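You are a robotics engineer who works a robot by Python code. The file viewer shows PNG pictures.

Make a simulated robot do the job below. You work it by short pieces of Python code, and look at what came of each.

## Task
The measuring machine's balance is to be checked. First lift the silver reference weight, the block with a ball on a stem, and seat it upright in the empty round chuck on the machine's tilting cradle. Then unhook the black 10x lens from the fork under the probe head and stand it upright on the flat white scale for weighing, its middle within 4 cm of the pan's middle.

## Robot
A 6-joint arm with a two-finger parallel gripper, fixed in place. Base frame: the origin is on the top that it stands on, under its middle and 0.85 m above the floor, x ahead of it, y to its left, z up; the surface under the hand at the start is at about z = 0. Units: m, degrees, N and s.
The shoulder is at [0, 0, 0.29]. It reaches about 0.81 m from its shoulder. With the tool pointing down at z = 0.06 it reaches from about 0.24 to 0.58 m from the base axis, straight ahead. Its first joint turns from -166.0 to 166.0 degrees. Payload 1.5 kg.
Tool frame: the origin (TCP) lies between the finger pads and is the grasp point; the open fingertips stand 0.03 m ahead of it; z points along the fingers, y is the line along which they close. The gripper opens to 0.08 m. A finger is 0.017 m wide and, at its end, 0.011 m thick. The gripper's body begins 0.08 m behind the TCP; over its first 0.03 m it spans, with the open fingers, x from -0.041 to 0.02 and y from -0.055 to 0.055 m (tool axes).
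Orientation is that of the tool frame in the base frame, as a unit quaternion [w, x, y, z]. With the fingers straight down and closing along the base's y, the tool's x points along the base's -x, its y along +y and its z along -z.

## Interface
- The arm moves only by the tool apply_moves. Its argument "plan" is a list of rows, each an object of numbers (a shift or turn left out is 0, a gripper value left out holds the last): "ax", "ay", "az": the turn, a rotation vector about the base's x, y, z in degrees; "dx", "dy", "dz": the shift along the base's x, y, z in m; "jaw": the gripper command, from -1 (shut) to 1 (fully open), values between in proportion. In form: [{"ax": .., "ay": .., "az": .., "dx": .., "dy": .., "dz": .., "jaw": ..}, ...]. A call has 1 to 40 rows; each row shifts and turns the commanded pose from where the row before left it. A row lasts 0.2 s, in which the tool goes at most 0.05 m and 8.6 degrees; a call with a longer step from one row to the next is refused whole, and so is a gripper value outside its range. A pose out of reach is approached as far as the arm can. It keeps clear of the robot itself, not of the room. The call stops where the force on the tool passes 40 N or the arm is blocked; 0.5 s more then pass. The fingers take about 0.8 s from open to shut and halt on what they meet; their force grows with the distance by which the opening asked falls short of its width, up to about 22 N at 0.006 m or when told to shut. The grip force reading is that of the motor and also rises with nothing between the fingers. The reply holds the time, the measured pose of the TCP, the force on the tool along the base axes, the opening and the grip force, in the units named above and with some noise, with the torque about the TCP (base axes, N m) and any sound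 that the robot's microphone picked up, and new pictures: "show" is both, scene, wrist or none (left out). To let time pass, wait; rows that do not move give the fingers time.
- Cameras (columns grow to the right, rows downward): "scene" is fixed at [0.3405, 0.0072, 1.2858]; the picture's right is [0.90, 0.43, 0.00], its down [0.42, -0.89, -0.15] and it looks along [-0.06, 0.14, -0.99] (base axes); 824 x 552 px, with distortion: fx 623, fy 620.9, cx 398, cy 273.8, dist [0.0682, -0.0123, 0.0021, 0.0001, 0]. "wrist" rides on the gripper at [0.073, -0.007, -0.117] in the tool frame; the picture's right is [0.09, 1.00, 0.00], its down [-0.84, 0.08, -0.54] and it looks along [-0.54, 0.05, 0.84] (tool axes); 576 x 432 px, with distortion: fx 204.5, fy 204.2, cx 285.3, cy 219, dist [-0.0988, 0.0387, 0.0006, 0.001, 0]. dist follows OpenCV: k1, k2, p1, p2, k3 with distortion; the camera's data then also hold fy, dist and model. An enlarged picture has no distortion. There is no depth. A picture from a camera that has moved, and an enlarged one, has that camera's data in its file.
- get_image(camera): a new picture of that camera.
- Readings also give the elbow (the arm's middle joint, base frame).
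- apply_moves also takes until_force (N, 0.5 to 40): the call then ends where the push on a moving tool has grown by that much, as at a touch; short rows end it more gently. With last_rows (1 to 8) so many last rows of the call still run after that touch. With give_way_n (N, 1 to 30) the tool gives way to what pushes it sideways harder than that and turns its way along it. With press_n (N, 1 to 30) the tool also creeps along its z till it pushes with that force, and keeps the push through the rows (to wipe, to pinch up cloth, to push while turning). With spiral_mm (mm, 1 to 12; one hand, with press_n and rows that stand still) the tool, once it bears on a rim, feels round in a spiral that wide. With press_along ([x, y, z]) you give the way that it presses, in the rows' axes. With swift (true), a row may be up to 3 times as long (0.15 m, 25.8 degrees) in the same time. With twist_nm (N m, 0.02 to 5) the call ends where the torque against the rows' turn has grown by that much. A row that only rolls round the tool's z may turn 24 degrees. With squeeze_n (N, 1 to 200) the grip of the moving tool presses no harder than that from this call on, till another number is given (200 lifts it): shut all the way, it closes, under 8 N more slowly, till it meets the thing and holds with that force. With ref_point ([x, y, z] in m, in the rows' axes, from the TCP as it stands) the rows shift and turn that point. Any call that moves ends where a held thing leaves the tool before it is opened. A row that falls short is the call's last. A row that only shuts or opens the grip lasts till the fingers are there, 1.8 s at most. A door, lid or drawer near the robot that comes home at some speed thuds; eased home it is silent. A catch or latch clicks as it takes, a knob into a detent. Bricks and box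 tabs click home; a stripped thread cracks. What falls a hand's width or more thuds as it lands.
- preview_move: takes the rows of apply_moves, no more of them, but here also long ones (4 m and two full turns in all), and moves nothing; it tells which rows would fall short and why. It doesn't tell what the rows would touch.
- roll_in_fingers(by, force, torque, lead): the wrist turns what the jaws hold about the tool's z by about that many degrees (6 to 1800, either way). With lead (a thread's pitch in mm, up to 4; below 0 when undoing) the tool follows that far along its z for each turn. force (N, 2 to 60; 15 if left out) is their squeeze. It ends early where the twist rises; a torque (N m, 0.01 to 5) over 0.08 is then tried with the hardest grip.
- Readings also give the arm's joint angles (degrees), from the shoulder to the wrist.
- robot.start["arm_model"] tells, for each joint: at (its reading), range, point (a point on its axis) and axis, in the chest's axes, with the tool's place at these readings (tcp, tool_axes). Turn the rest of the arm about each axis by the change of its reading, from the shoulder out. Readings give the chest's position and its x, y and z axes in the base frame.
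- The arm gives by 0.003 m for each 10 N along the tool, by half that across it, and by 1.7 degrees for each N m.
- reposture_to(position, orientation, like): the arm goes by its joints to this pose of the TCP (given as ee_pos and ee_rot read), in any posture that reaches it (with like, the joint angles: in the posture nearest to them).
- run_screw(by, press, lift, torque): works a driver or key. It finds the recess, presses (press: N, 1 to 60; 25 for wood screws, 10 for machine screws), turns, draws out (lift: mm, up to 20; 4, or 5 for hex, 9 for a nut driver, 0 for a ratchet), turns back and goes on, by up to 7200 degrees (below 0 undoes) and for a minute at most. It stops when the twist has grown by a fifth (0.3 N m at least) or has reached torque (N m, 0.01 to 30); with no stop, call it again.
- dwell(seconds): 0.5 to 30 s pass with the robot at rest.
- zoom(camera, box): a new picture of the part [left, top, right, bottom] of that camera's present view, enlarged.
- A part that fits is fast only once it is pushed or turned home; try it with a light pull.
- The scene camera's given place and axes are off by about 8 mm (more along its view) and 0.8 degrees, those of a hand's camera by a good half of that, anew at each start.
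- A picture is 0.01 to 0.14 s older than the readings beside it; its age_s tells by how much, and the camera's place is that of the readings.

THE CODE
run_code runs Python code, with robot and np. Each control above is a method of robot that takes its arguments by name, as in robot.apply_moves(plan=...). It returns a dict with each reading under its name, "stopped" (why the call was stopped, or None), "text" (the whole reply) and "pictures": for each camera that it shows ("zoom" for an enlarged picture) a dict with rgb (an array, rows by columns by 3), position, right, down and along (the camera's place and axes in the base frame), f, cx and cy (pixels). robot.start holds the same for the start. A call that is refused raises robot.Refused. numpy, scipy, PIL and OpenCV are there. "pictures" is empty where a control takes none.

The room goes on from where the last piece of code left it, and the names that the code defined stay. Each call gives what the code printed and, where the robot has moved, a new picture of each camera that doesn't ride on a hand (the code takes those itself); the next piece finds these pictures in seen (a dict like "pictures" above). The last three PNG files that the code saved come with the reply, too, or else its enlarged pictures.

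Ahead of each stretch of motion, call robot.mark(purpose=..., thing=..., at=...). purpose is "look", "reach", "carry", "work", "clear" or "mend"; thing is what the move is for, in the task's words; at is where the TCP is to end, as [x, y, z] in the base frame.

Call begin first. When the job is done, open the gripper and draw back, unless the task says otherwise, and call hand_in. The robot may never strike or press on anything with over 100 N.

Request:
begin()

```text
The code runs in /workdir/runs/start0.
t: 0.0
ee_pos: [0.3341, 0.0608, 0.3703]
ee_rot: [0.001, 0.0, 1.0, 0.0]
ft_force: [-0.1, -0.1, 0.7]
wrist_torque: [-0.02, -0.01, -0.05]
opening: 0.08
grasp_force: 0.1
joint angles: [-10.4, 5.2, 0.0, 89.0, -32.5, 103.7, -22.1]
elbow: [0.0564, 0.0119, 0.585]
chest position: [0.0012, -0.0006, 0.2901]
chest axes: [[1.0, 0.0, 0.0], [0.0, 1.0, 0.0], [0.0, 0.0, 1.0]]
at 0 s; pictures: scene
```

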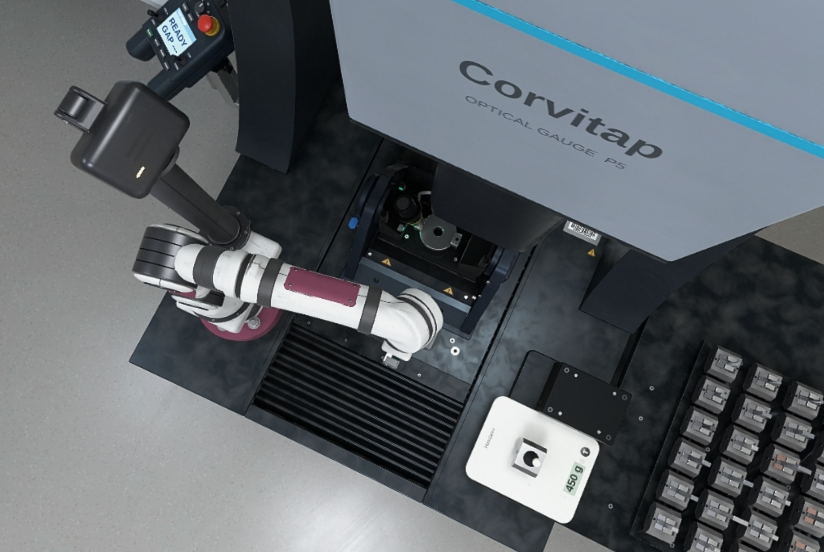

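```python
from PIL import Image
import json
print(robot.start.keys())
print(robot.start['arm_model'])
print(robot.start['text'])
def save(p,name,s=1):
    im=Image.fromarray(p['rgb'])
    if s!=1: im=im.resize((int(im.width*s),int(im.height*s)),Image.LANCZOS)
    im.save(name)
def meta(p): return {k:v for k,v in p.items() if k!='rgb'}
S0=robot.start['pictures']['scene']; print(meta(S0))
r=robot.get_image(camera='wrist'); W0=r['pictures']['wrist']; print(meta(W0)); save(W0,'w0.png',2)
r=robot.zoom(camera='scene',box=[340,150,520,330]); Z1=r['pictures']['zoom']; print(meta(Z1),Z1['rgb'].shape); save(Z1,'z1.png')
r=robot.zoom(camera='scene',box=[455,385,610,530]); Z2=r['pictures']['zoom']; print(meta(Z2),Z2['rgb'].shape); save(Z2,'z2.png')
```

```text
dict_keys(['stopped', 'text', 't', 'ee_pos', 'ee_rot', 'ft_force', 'wrist_torque', 'opening', 'grasp_force', 'joint angles', 'elbow', 'chest position', 'chest axes', 'pictures', 'arm_model'])
{'at': [-10.38, 5.2, 0.0, 88.97, -32.48, 103.68, -22.1], 'range': [[-164.0, 164.0], [-84.0, 118.0], [0.0, 0.0], [2.0, 147.0], [-164.0, 164.0], [-164.0, 164.0], [-172.0, 172.0]], 'point': [[0.0, 0.0, -0.1], [0.0, 0.0, 0.0], [0.008, 0.0015, 0.0897], [0.0561, 0.0103, 0.2961], [0.1462, 0.0268, 0.3195], [0.333, 0.061, 0.3056], [0.333, 0.061, 0.2356]], 'axis': [[0.0, 0.0, -1.0], [-0.1802, 0.9836, 0.0], [0.0, 0.0, 0.0], [-0.1802, 0.9836, 0.0], [0.981, 0.1797, -0.0728], [0.3258, 0.8023, -0.5002], [0.0, 0.0, -1.0]], 'slides': [False, False, False, False, False, False, False], 'tcp': [0.333, 0.061, 0.0806], 'tool_axes': [[-1.0, 0.0, 0.0], [0.0, 1.0, 0.0], [0.0, 0.0, -1.0]]}
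t: 0.0
ee_pos: [0.3341, 0.0608, 0.3703]
ee_rot: [0.001, 0.0, 1.0, 0.0]
ft_force: [-0.1, -0.1, 0.7]
wrist_torque: [-0.02, -0.01, -0.05]
opening: 0.08
grasp_force: 0.1
joint angles: [-10.4, 5.2, 0.0, 89.0, -32.5, 103.7, -22.1]
elbow: [0.0564, 0.0119, 0.585]
chest position: [0.0012, -0.0006, 0.2901]
chest axes: [[1.0, 0.0, 0.0], [0.0, 1.0, 0.0], [0.0, 0.0, 1.0]]
{'position': array([0.3405, 0.0072, 1.2858]), 'right': array([0.9038, 0.4279, 0.    ]), 'down': array([ 0.4229, -0.8934, -0.1513]), 'along': array([-0.0647,  0.1367, -0.9885]), 'f': 623.0, 'cx': 398.0, 'cy': 273.8, 'fy': 620.9, 'dist': array([ 0.0682, -0.0123,  0.0021,  0.0001,  0.    ]), 'model': 'radial', 'age_s': 0.105}
{'position': array([0.2599, 0.0538, 0.4875]), 'right': array([-9.110e-02,  9.959e-01, -7.000e-04]), 'down': array([0.8363, 0.0769, 0.5429]), 'along': array([ 0.5407,  0.0488, -0.8398]), 'f': 204.5, 'cx': 285.3, 'cy': 219.0, 'fy': 204.2, 'dist': array([-0.0988,  0.0387,  0.0006,  0.001 ,  0.    ]), 'model': 'radial', 'age_s': 0.11}
{'position': array([0.3405, 0.0072, 1.2858]), 'right': array([0.9038, 0.4279, 0.    ]), 'down': array([ 0.4229, -0.8934, -0.1513]), 'along': array([-0.0647,  0.1367, -0.9885]), 'f': 1898.4, 'cx': 315.0, 'cy': 377.7, 'age_s': 0.105} (549, 824, 3)
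{'position': array([0.3405, 0.0072, 1.2858]), 'right': array([0.9038, 0.4279, 0.    ]), 'down': array([ 0.4229, -0.8934, -0.1513]), 'along': array([-0.0647,  0.1367, -0.9885]), 'f': 2389.8, 'cx': -98.2, 'cy': -423.0, 'age_s': 0.105} (549, 824, 3)
at 0 s; pictures: w0.png, z1.png, z2.png
```

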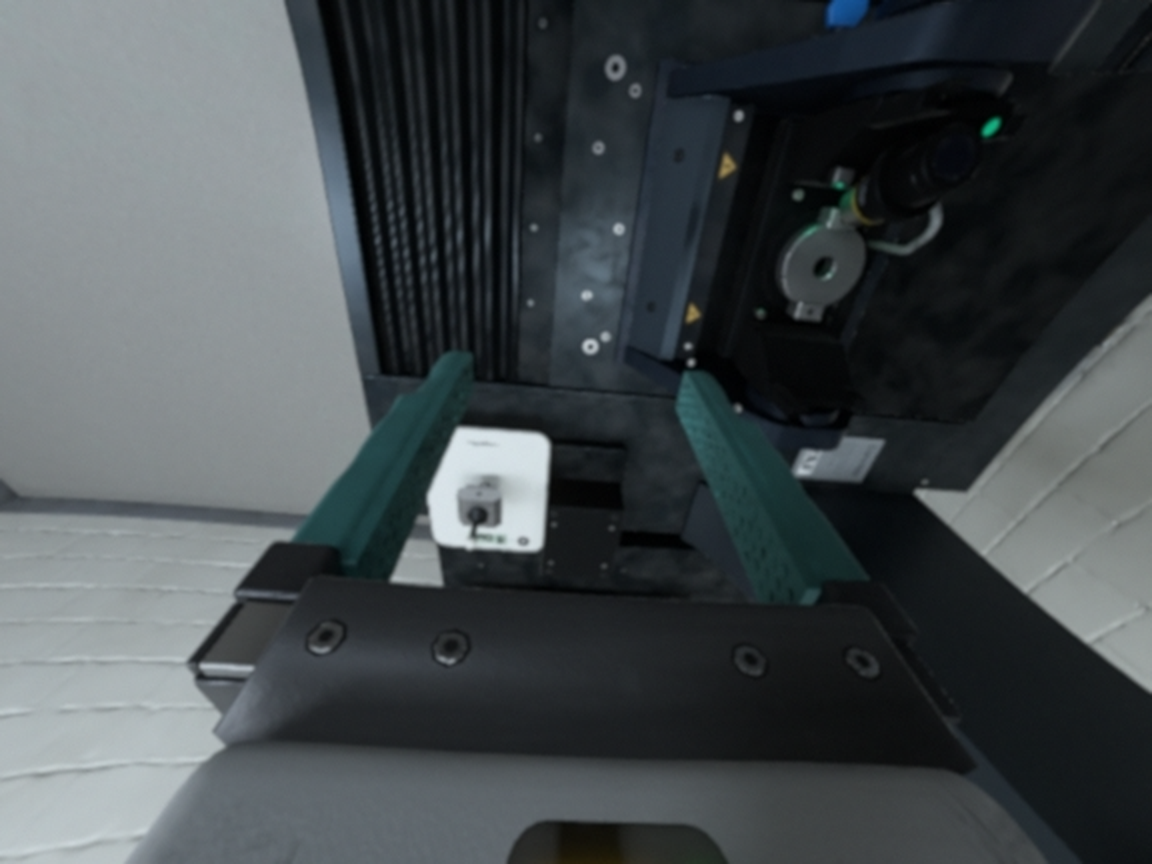

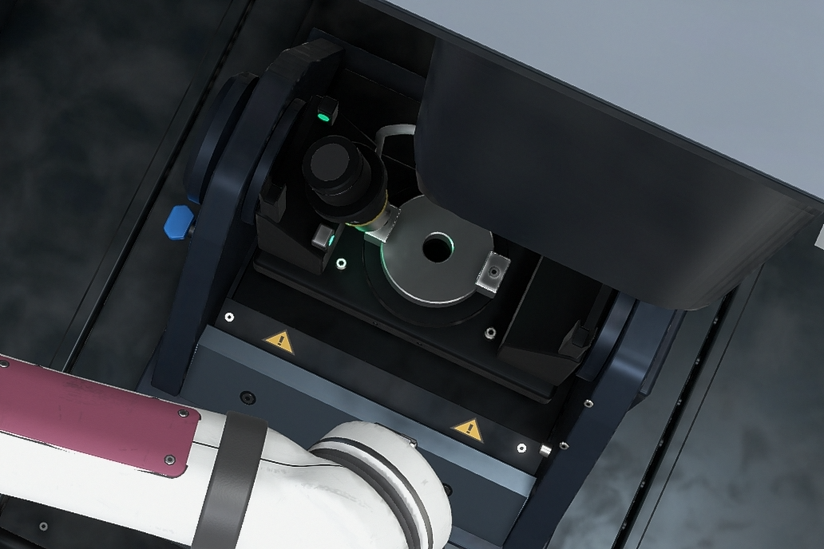

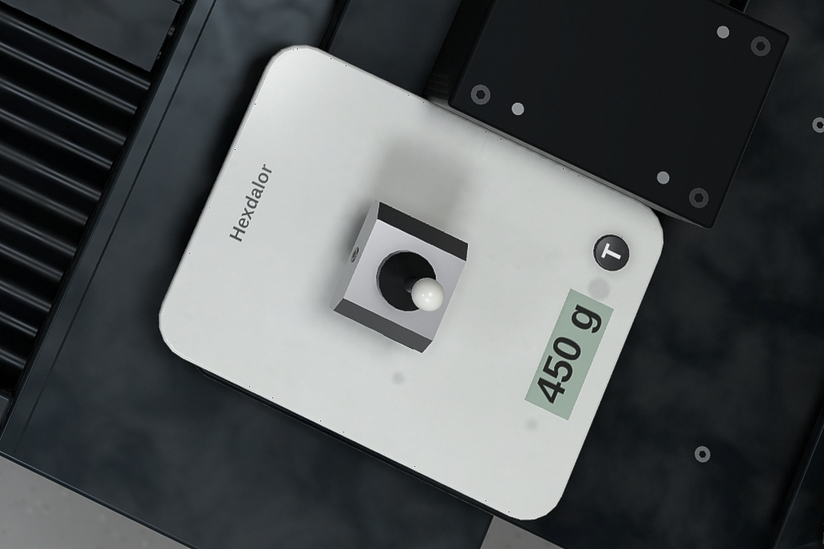

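```python
import cv2
def ray(p,u,v):
    if 'dist' in p:
        K=np.array([[p['f'],0,p['cx']],[0,p.get('fy',p['f']),p['cy']],[0,0,1]])
        x,y=cv2.undistortPointsIter(np.array([[[u,v]]],float),K,np.array(p['dist']),None,None,(3,100,1e-9))[0,0]
    else:
        x=(u-p['cx'])/p['f']; y=(v-p['cy'])/p['f']
    d=x*np.array(p['right'])+y*np.array(p['down'])+np.array(p['along'])
    return np.array(p['position']),d/np.linalg.norm(d)
def atz(p,u,v,z):
    o,d=ray(p,u,v); return o+d*(z-o[2])/d[2]
def tri(*obs):
    A=np.zeros((3,3));b=np.zeros(3);rs=[]
    for p,u,v in obs:
        o,d=ray(p,u,v);M=np.eye(3)-np.outer(d,d);A+=M;b+=M@o;rs.append((o,M))
    X=np.linalg.solve(A,b)
    return X,[round(float(np.linalg.norm(M@(X-o))),4) for o,M in rs]
def proj(p,X):
    X=np.atleast_2d(X)-p['position']
    x=X@p['right']/(X@p['along']); y=X@p['down']/(X@p['along'])
    if 'dist' in p:
        k1,k2,p1,p2,k3=p['dist'];r2=x*x+y*y;k=1+k1*r2+k2*r2*r2+k3*r2**3
        x,y=x*k+2*p1*x*y+p2*(r2+2*x*x),y*k+p1*(r2+2*y*y)+2*p2*x*y
    return np.stack([p['cx']+p['f']*x,p['cy']+p.get('fy',p['f'])*y],1)
def gam(p,name,g=0.55,s=1):
    a=(255*(p['rgb']/255.)**g).astype(np.uint8); save({'rgb':a},name,s)
def zoom(c,box): return robot.zoom(camera=c,box=box)['pictures']['zoom']
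np.set_printoptions(precision=4,suppress=True)
Z3=zoom('scene',[375,165,465,255]); gam(Z3,'z3.png',0.5,1.5)
Z4=zoom('wrist',[380,30,520,170]); gam(Z4,'z4.png',0.5,2)
Z5=zoom('wrist',[195,205,291,285]); gam(Z5,'z5.png',1,2)
print(meta(Z3),meta(Z4),meta(Z5))
```

```text
{'position': array([0.3405, 0.0072, 1.2858]), 'right': array([0.9038, 0.4279, 0.    ]), 'down': array([ 0.4229, -0.8934, -0.1513]), 'along': array([-0.0647,  0.1367, -0.9885]), 'f': 3796.8, 'cx': 278.0, 'cy': 664.4, 'age_s': 0.105} {'position': array([0.2599, 0.0538, 0.4875]), 'right': array([-0.0911,  0.9959, -0.0007]), 'down': array([0.8363, 0.0769, 0.5429]), 'along': array([ 0.5407,  0.0488, -0.8398]), 'f': 586.2, 'cx': -207.6, 'cy': 579.3, 'age_s': 0.11} {'position': array([0.2599, 0.0538, 0.4875]), 'right': array([-0.0911,  0.9959, -0.0007]), 'down': array([0.8363, 0.0769, 0.5429]), 'along': array([ 0.5407,  0.0488, -0.8398]), 'f': 1082.0, 'cx': 518.8, 'cy': 75.7, 'age_s': 0.11}
at 0 s; pictures: z3.png, z4.png, z5.png
```

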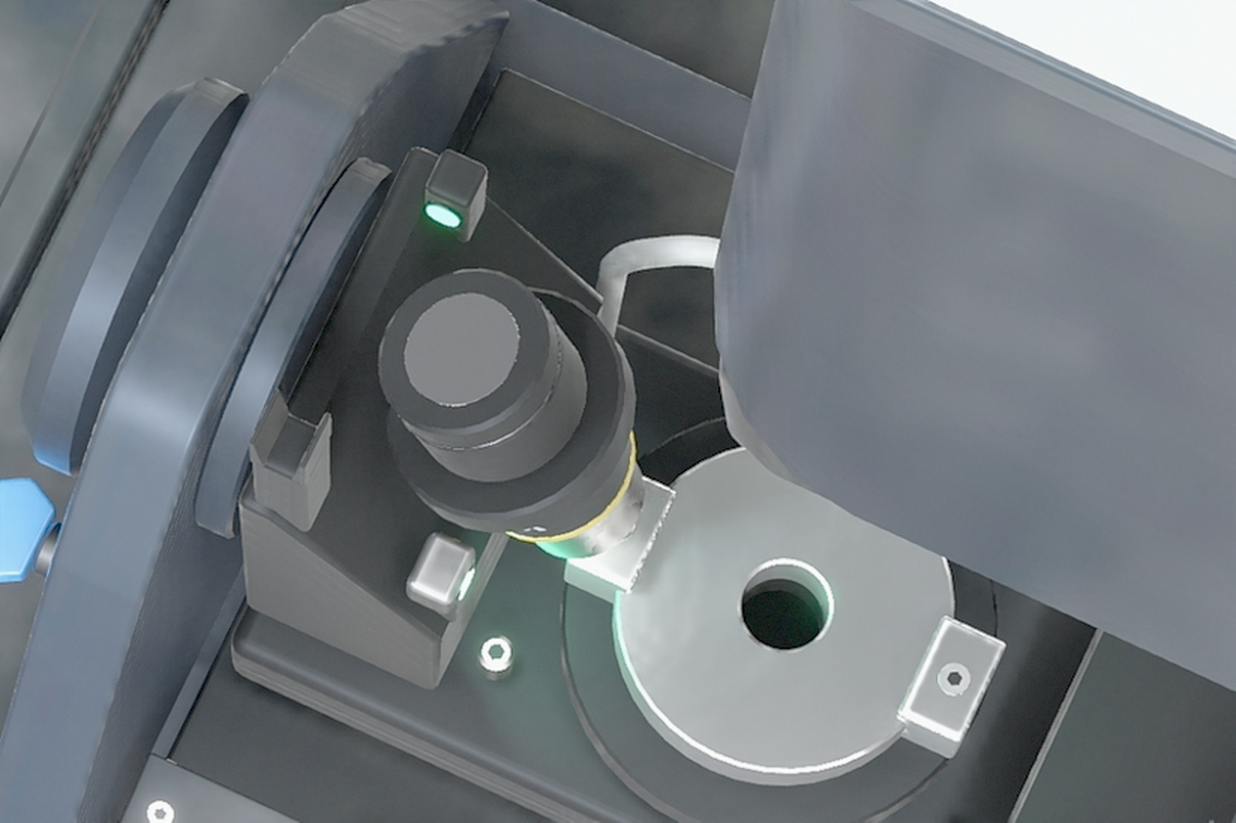

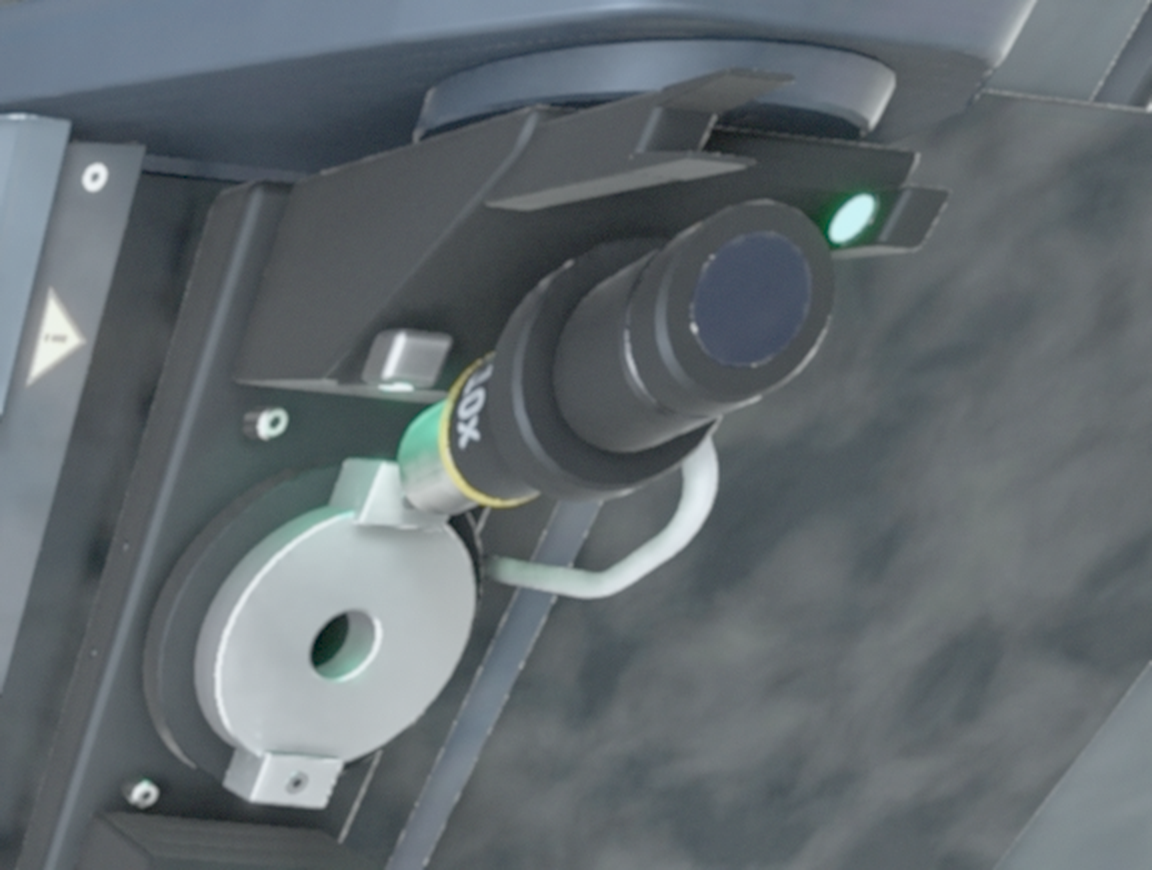

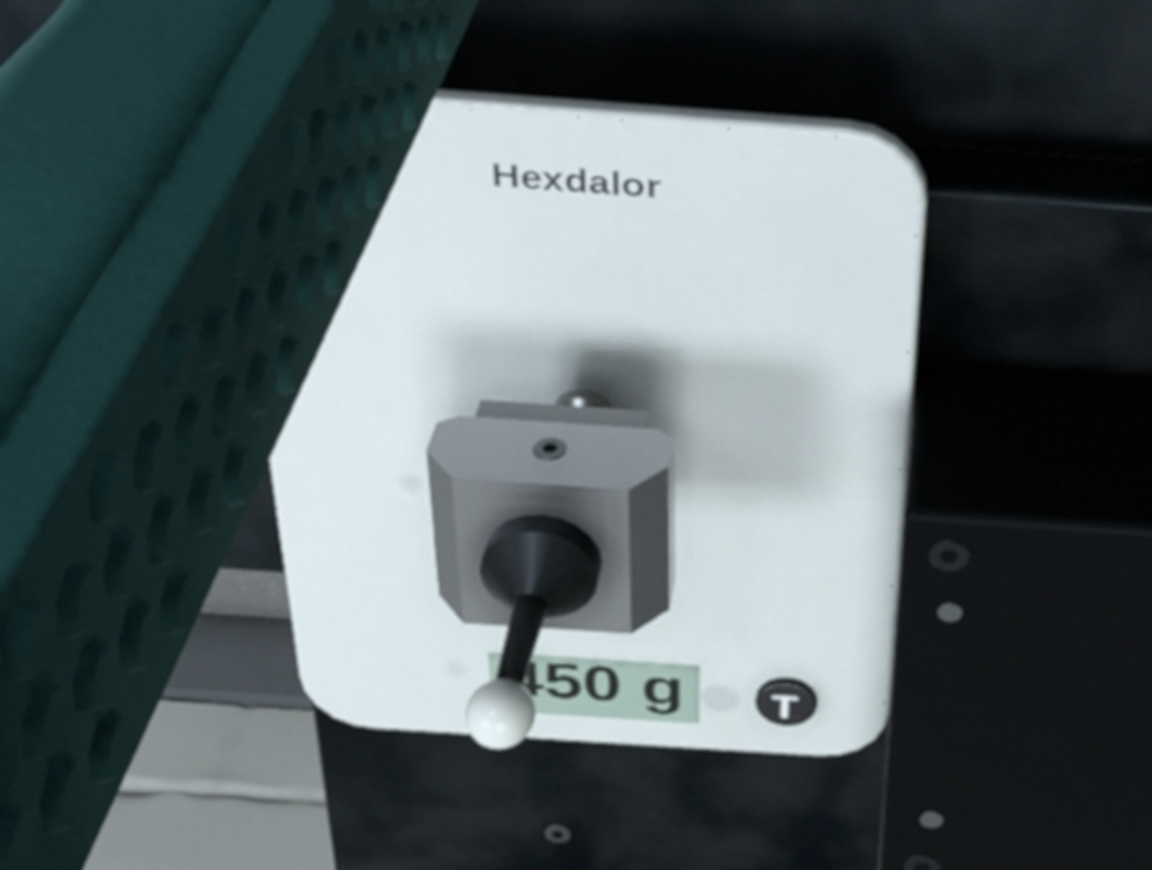

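```python
pairs={
'hole':((Z3,787/1.5,604/1.5),(Z4,346/2,645/2)),
'lenstop':((Z3,462/1.5,349/1.5),(Z4,752/2,298/2)),
'screw1':((Z3,496/1.5,653/1.5),(Z4,273/2,423/2)),
'lugscrew':((Z3,954/1.5,679/1.5),(Z4,296/2,782/2)),
'screw2':((Z3,160/1.5,812/1.5),(Z4,95/2,177/2)),
'screw3':((Z1,491,333),(Z4,146/2,794/2)),
'led':((Z3,442/1.5,214/1.5),(Z4,852/2,218/2)),
'ball':((Z2,427,294),(Z5,250,357)),
'T':((Z2,611,252),(Z5,393,351)),
'sidescrew':((Z2,355,255),(Z5,549/2,224)),
'c1':((Z2,378,219),(Z5,315,244.5)),
'c2':((Z2,466,261),(Z5,316,316)),
'c3':((Z2,433,341),(Z5,231.5,311)),
'c4':((Z2,344,298),(Z5,226.5,239)),
'p1':((Z2,517,109),(Z5,949/2,306)),
'p2':((Z2,663,178),(Z5,931/2,410)),
'ring':((Z2,702,454),(Z5,557/2,833/2)),
}
for k,v in pairs.items(): print(k,*tri(*v))
gam(S0,'s0.png',0.55,2)
gam(W0,'w0.png',0.55,2)
Z6=zoom('wrist',[400,0,576,432]); gam(Z6,'z6.png',0.5,2)
```

```text
hole [0.2987 0.2752 0.1266] [0.0002, 0.0002]
lenstop [0.2232 0.2752 0.2087] [0.0002, 0.0002]
screw1 [0.2472 0.2445 0.1029] [0.0005, 0.0005]
lugscrew [0.3366 0.2749 0.1301] [0.0004, 0.0004]
screw2 [0.1944 0.1883 0.0701] [0.0013, 0.0013]
screw3 [0.3509 0.2448 0.1023] [0.0007, 0.0007]
led [0.2059 0.3038 0.1875] [0.0003, 0.0003]
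ball [ 0.6248 -0.0316  0.1606] [0.0019, 0.0019]
T [0.7244 0.0228 0.0607] [0.0022, 0.0022]
sidescrew [ 0.6016 -0.0319  0.1   ] [0.0019, 0.0019]
c1 [ 0.6023 -0.0114  0.1114] [0.0021, 0.0021]
c2 [ 0.6478 -0.0113  0.1119] [0.002, 0.002]
c3 [ 0.6484 -0.0518  0.1115] [0.002, 0.002]
c4 [ 0.6025 -0.0517  0.1114] [0.0021, 0.0021]
p1 [0.644  0.0648 0.1023] [0.002, 0.002]
p2 [0.7205 0.0651 0.1021] [0.0022, 0.0022]
ring [ 0.8097 -0.0475  0.0411] [0.0024, 0.0024]
at 0 s; pictures: s0.png, w0.png, z6.png
```

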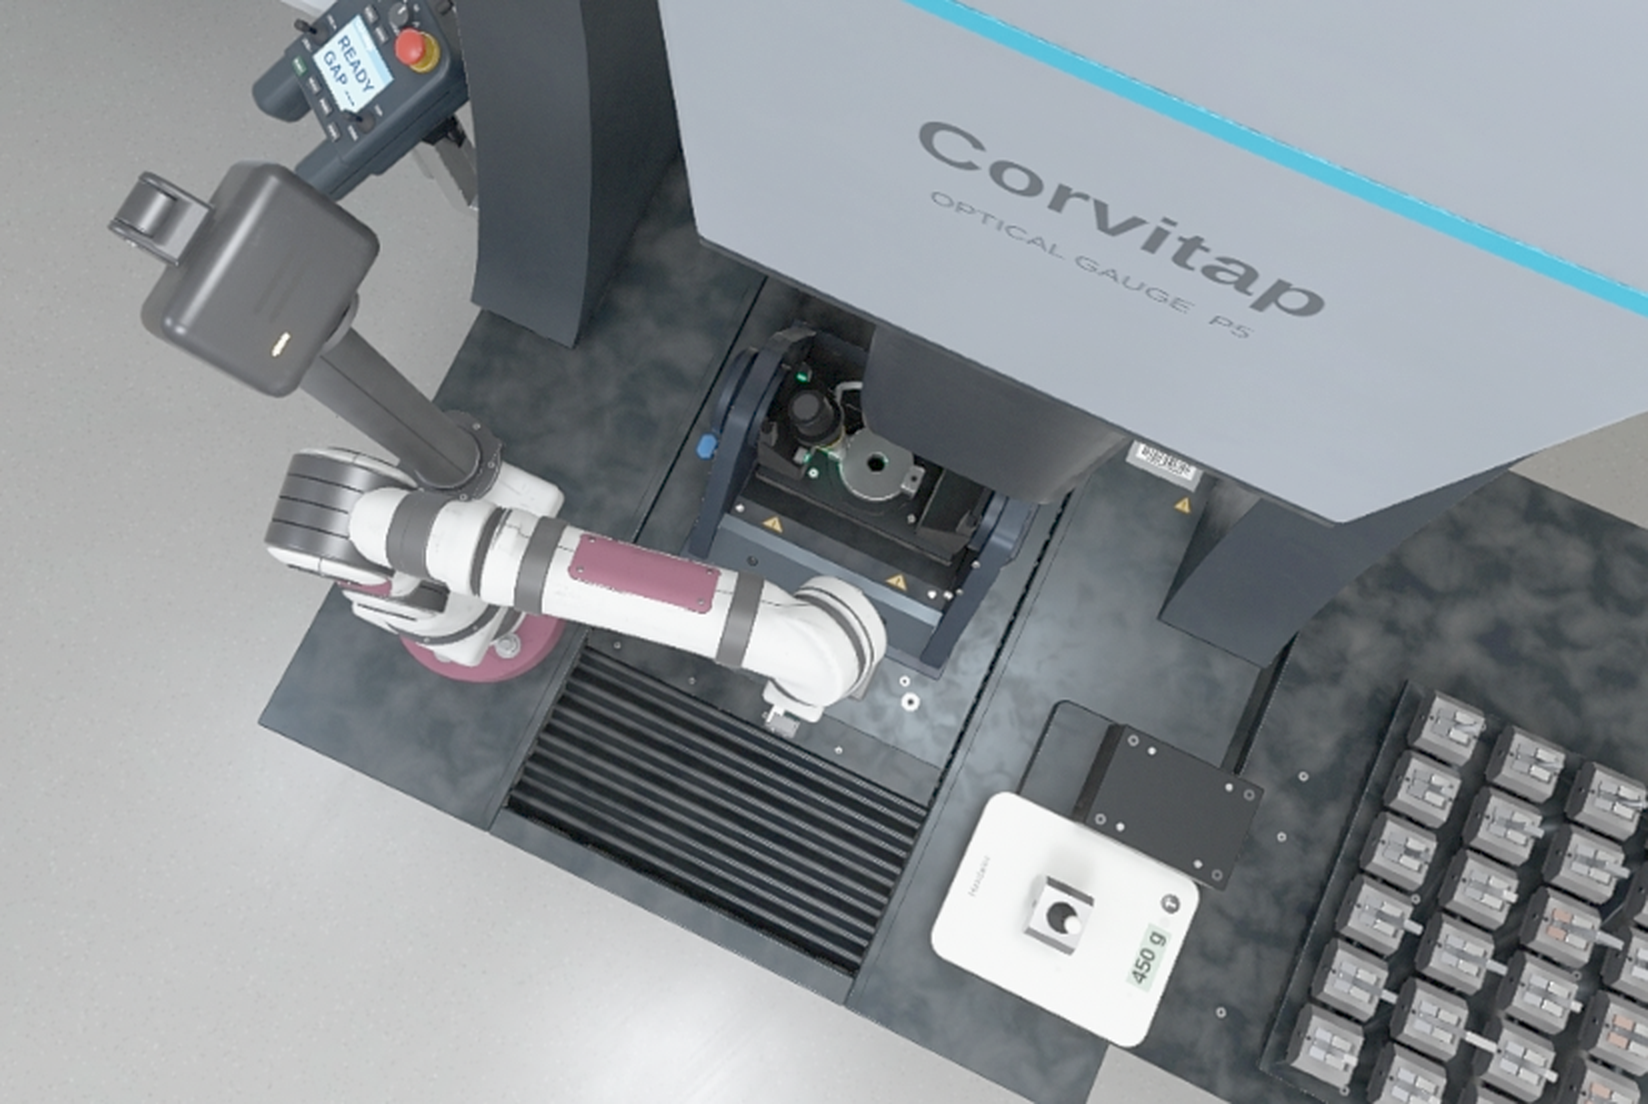

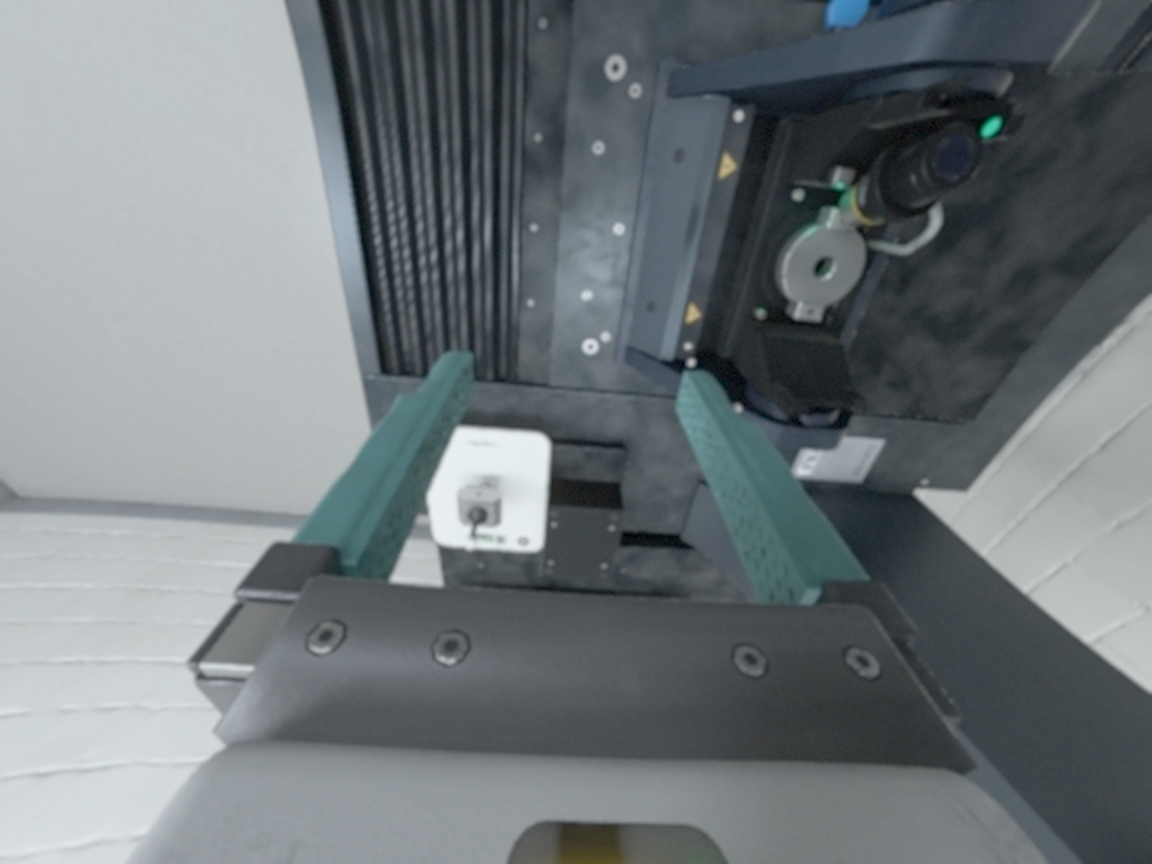

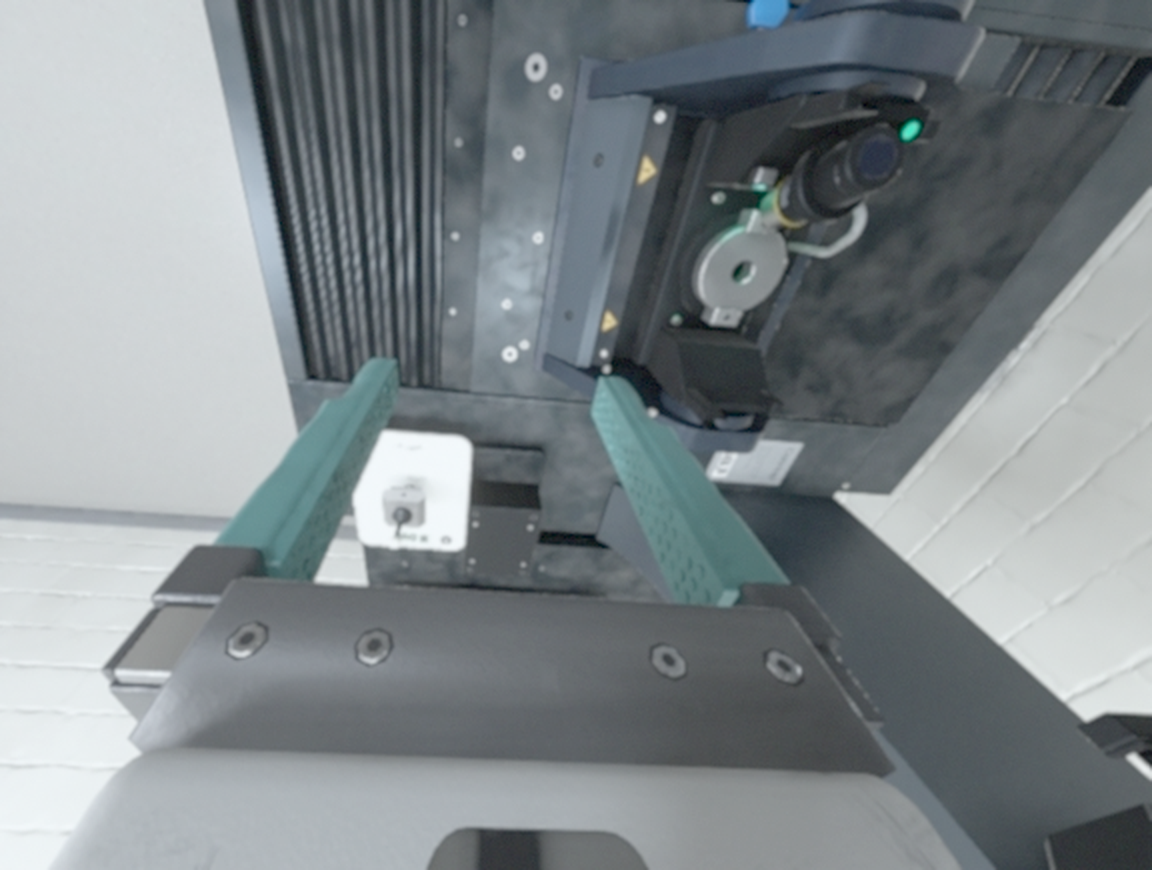

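```python
print(meta(Z6))
print(ray(Z6,560,367),ray(Z6,523,420))
Z7=zoom('wrist',[520,300,576,432]); gam(Z7,'z7.png',0.5,2); print(meta(Z7))
Z8=zoom('wrist',[400,400,576,432]); gam(Z8,'z8.png',0.5,2); print(meta(Z8))
Z9=zoom('scene',[400,130,620,290]); gam(Z9,'z9.png',0.45,1.5); print(meta(Z9))
```

```text
{'position': array([0.2599, 0.0538, 0.4875]), 'right': array([-0.0911,  0.9959, -0.0007]), 'down': array([0.8363, 0.0769, 0.5429]), 'along': array([ 0.5407,  0.0488, -0.8398]), 'f': 193.9, 'cx': 245.5, 'cy': 220.8, 'age_s': 0.11}
(array([0.2599, 0.0538, 0.4875]), array([ 0.4995,  0.8404, -0.2106])) (array([0.2599, 0.0538, 0.4875]), array([ 0.6267,  0.7667, -0.1397]))
{'position': array([0.2599, 0.0538, 0.4875]), 'right': array([-0.0911,  0.9959, -0.0007]), 'down': array([0.8363, 0.0769, 0.5429]), 'along': array([ 0.5407,  0.0488, -0.8398]), 'f': 674.2, 'cx': -572.7, 'cy': -272.6, 'age_s': 0.11}
{'position': array([0.2599, 0.0538, 0.4875]), 'right': array([-0.0911,  0.9959, -0.0007]), 'down': array([0.8363, 0.0769, 0.5429]), 'along': array([ 0.5407,  0.0488, -0.8398]), 'f': 720.2, 'cx': -427.1, 'cy': -491.9, 'age_s': 0.11}
{'position': array([0.3405, 0.0072, 1.2858]), 'right': array([0.9038, 0.4279, 0.    ]), 'down': array([ 0.4229, -0.8934, -0.1513]), 'along': array([-0.0647,  0.1367, -0.9885]), 'f': 2136.8, 'cx': 31.0, 'cy': 493.6, 'age_s': 0.105}
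at 0 s; pictures: z7.png, z8.png, z9.png
```

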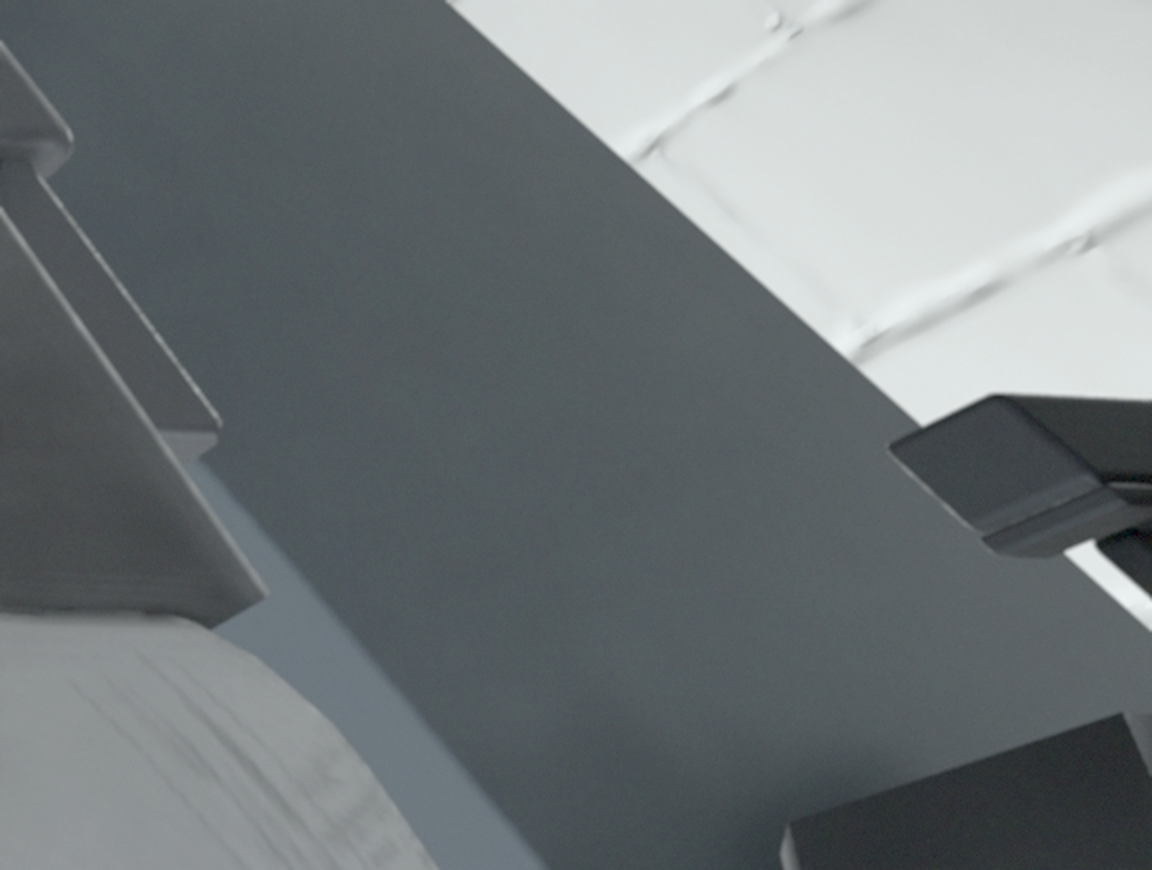

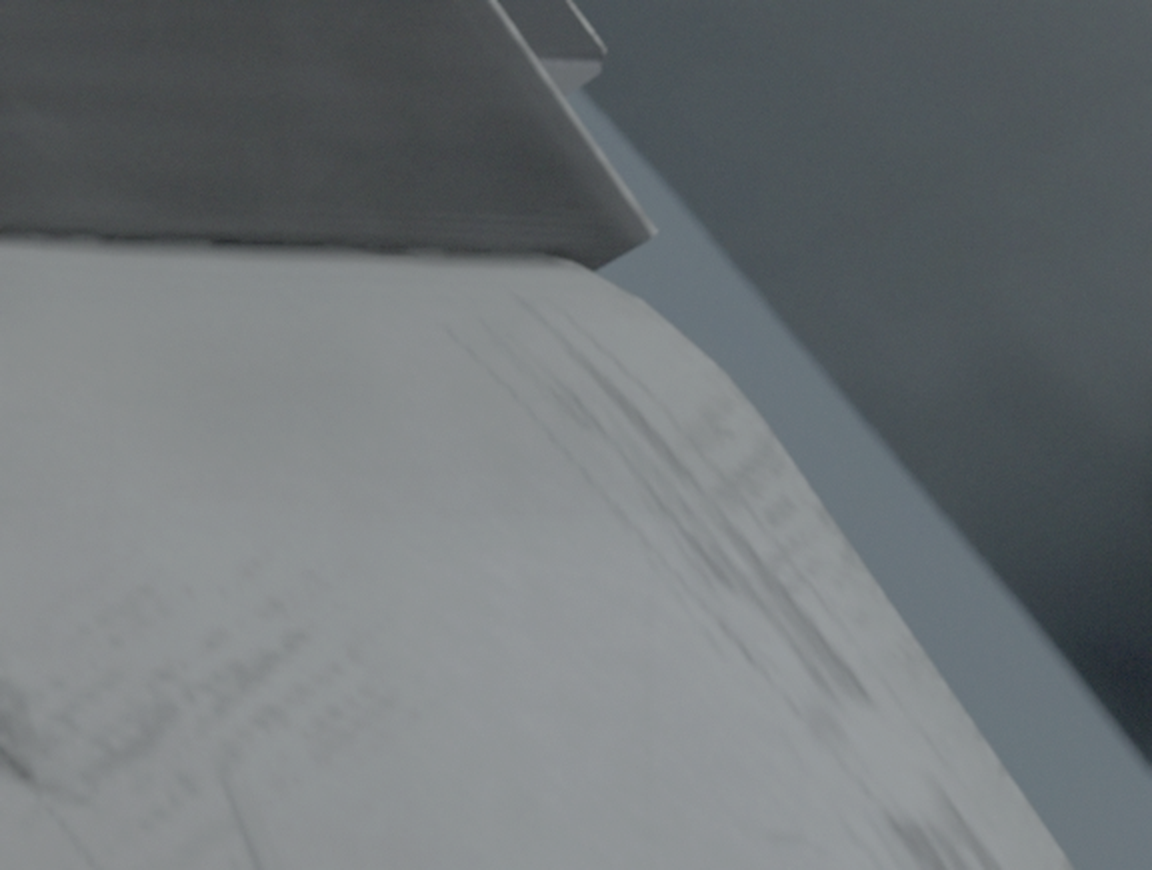

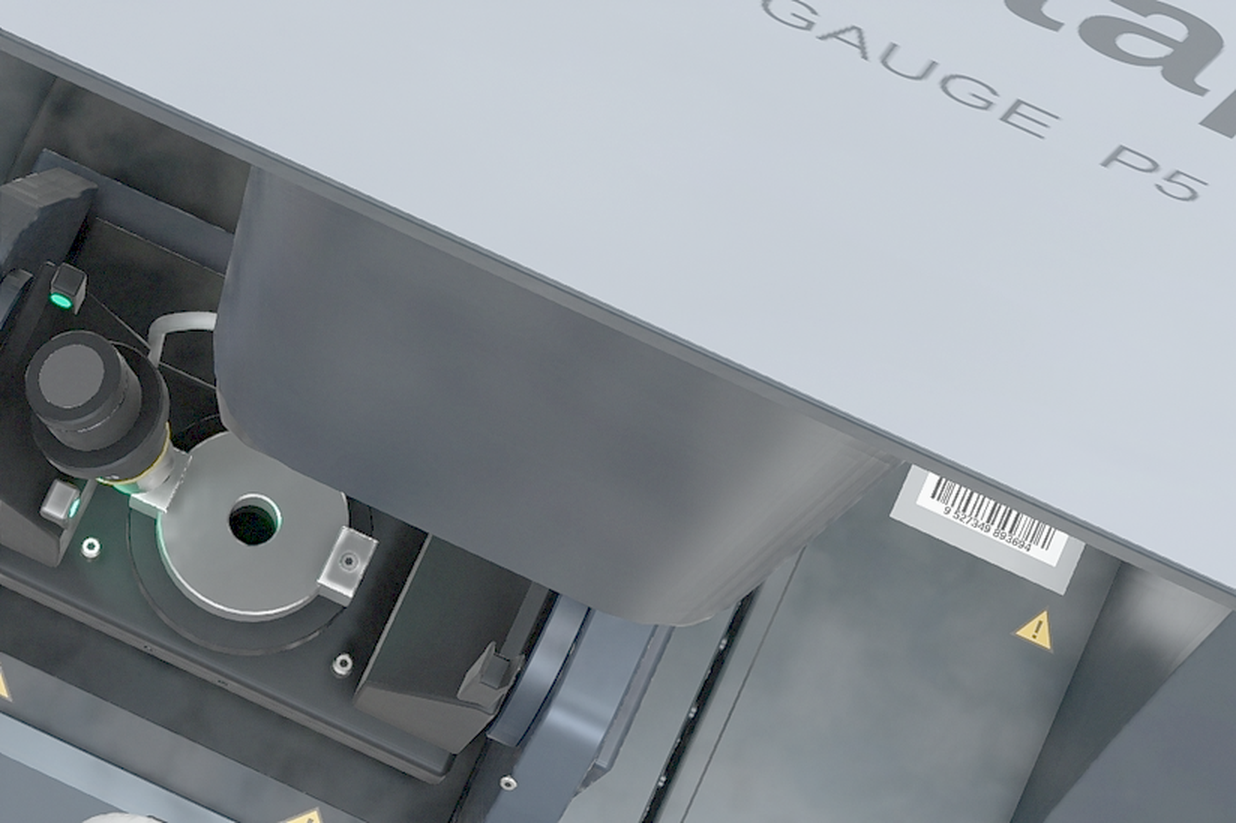

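```python
Za=zoom('scene',[340,270,478,380]); gam(Za,'za.png',0.7,1.5); print(meta(Za))
print('wrist centre px',proj(Za,[0.3341,0.0608,0.5953])*1.5)
Zb=zoom('wrist',[320,0,576,130]); gam(Zb,'zb.png',0.5,2); print(meta(Zb))
Zc=zoom('scene',[200,90,420,290]); gam(Zc,'zc.png',0.5,1.5); print(meta(Zc))
for z in (0.45,0.48,0.5,0.55):
    print(z,[atz(Z9,u/1.5,v/1.5,z) for u,v in [(215,360),(300,470),(600,608),(750,595)]])
for z in (0.55,0.6,0.65,0.7): print('housing',z,atz(S0,350,120,z),atz(S0,668,260,z))
```

```text
{'position': array([0.3405, 0.0072, 1.2858]), 'right': array([0.9038, 0.4279, 0.    ]), 'down': array([ 0.4229, -0.8934, -0.1513]), 'along': array([-0.0647,  0.1367, -0.9885]), 'f': 3111.1, 'cx': 357.3, 'cy': 18.8, 'age_s': 0.105}
wrist centre px [[651.897  392.4449]]
{'position': array([0.2599, 0.0538, 0.4875]), 'right': array([-0.0911,  0.9959, -0.0007]), 'down': array([0.8363, 0.0769, 0.5429]), 'along': array([ 0.5407,  0.0488, -0.8398]), 'f': 451.7, 'cx': -78.3, 'cy': 577.0, 'age_s': 0.11}
{'position': array([0.3405, 0.0072, 1.2858]), 'right': array([0.9038, 0.4279, 0.    ]), 'down': array([ 0.4229, -0.8934, -0.1513]), 'along': array([-0.0647,  0.1367, -0.9885]), 'f': 1712.0, 'cx': 651.9, 'cy': 504.6, 'age_s': 0.105}
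0.45 [array([0.2825, 0.2356, 0.45  ]), array([0.3157, 0.2178, 0.45  ]), array([0.4034, 0.2178, 0.45  ]), array([0.438 , 0.2381, 0.45  ])]
0.48 [array([0.2846, 0.2274, 0.48  ]), array([0.3166, 0.2103, 0.48  ]), array([0.4011, 0.2102, 0.48  ]), array([0.4345, 0.2298, 0.48  ])]
0.5 [array([0.2859, 0.2219, 0.5   ]), array([0.3172, 0.2052, 0.5   ]), array([0.3996, 0.2052, 0.5   ]), array([0.4321, 0.2243, 0.5   ])]
0.55 [array([0.2894, 0.2083, 0.55  ]), array([0.3187, 0.1926, 0.55  ]), array([0.3959, 0.1926, 0.55  ]), array([0.4263, 0.2104, 0.55  ])]
housing 0.55 [0.156  0.2582 0.55  ] [0.5742 0.2611 0.55  ]
housing 0.6 [0.1685 0.2412 0.6   ] [0.5583 0.2438 0.6   ]
housing 0.65 [0.181  0.2241 0.65  ] [0.5424 0.2266 0.65  ]
housing 0.7 [0.1936 0.2071 0.7   ] [0.5265 0.2093 0.7   ]
at 0 s; pictures: za.png, zb.png, zc.png
```

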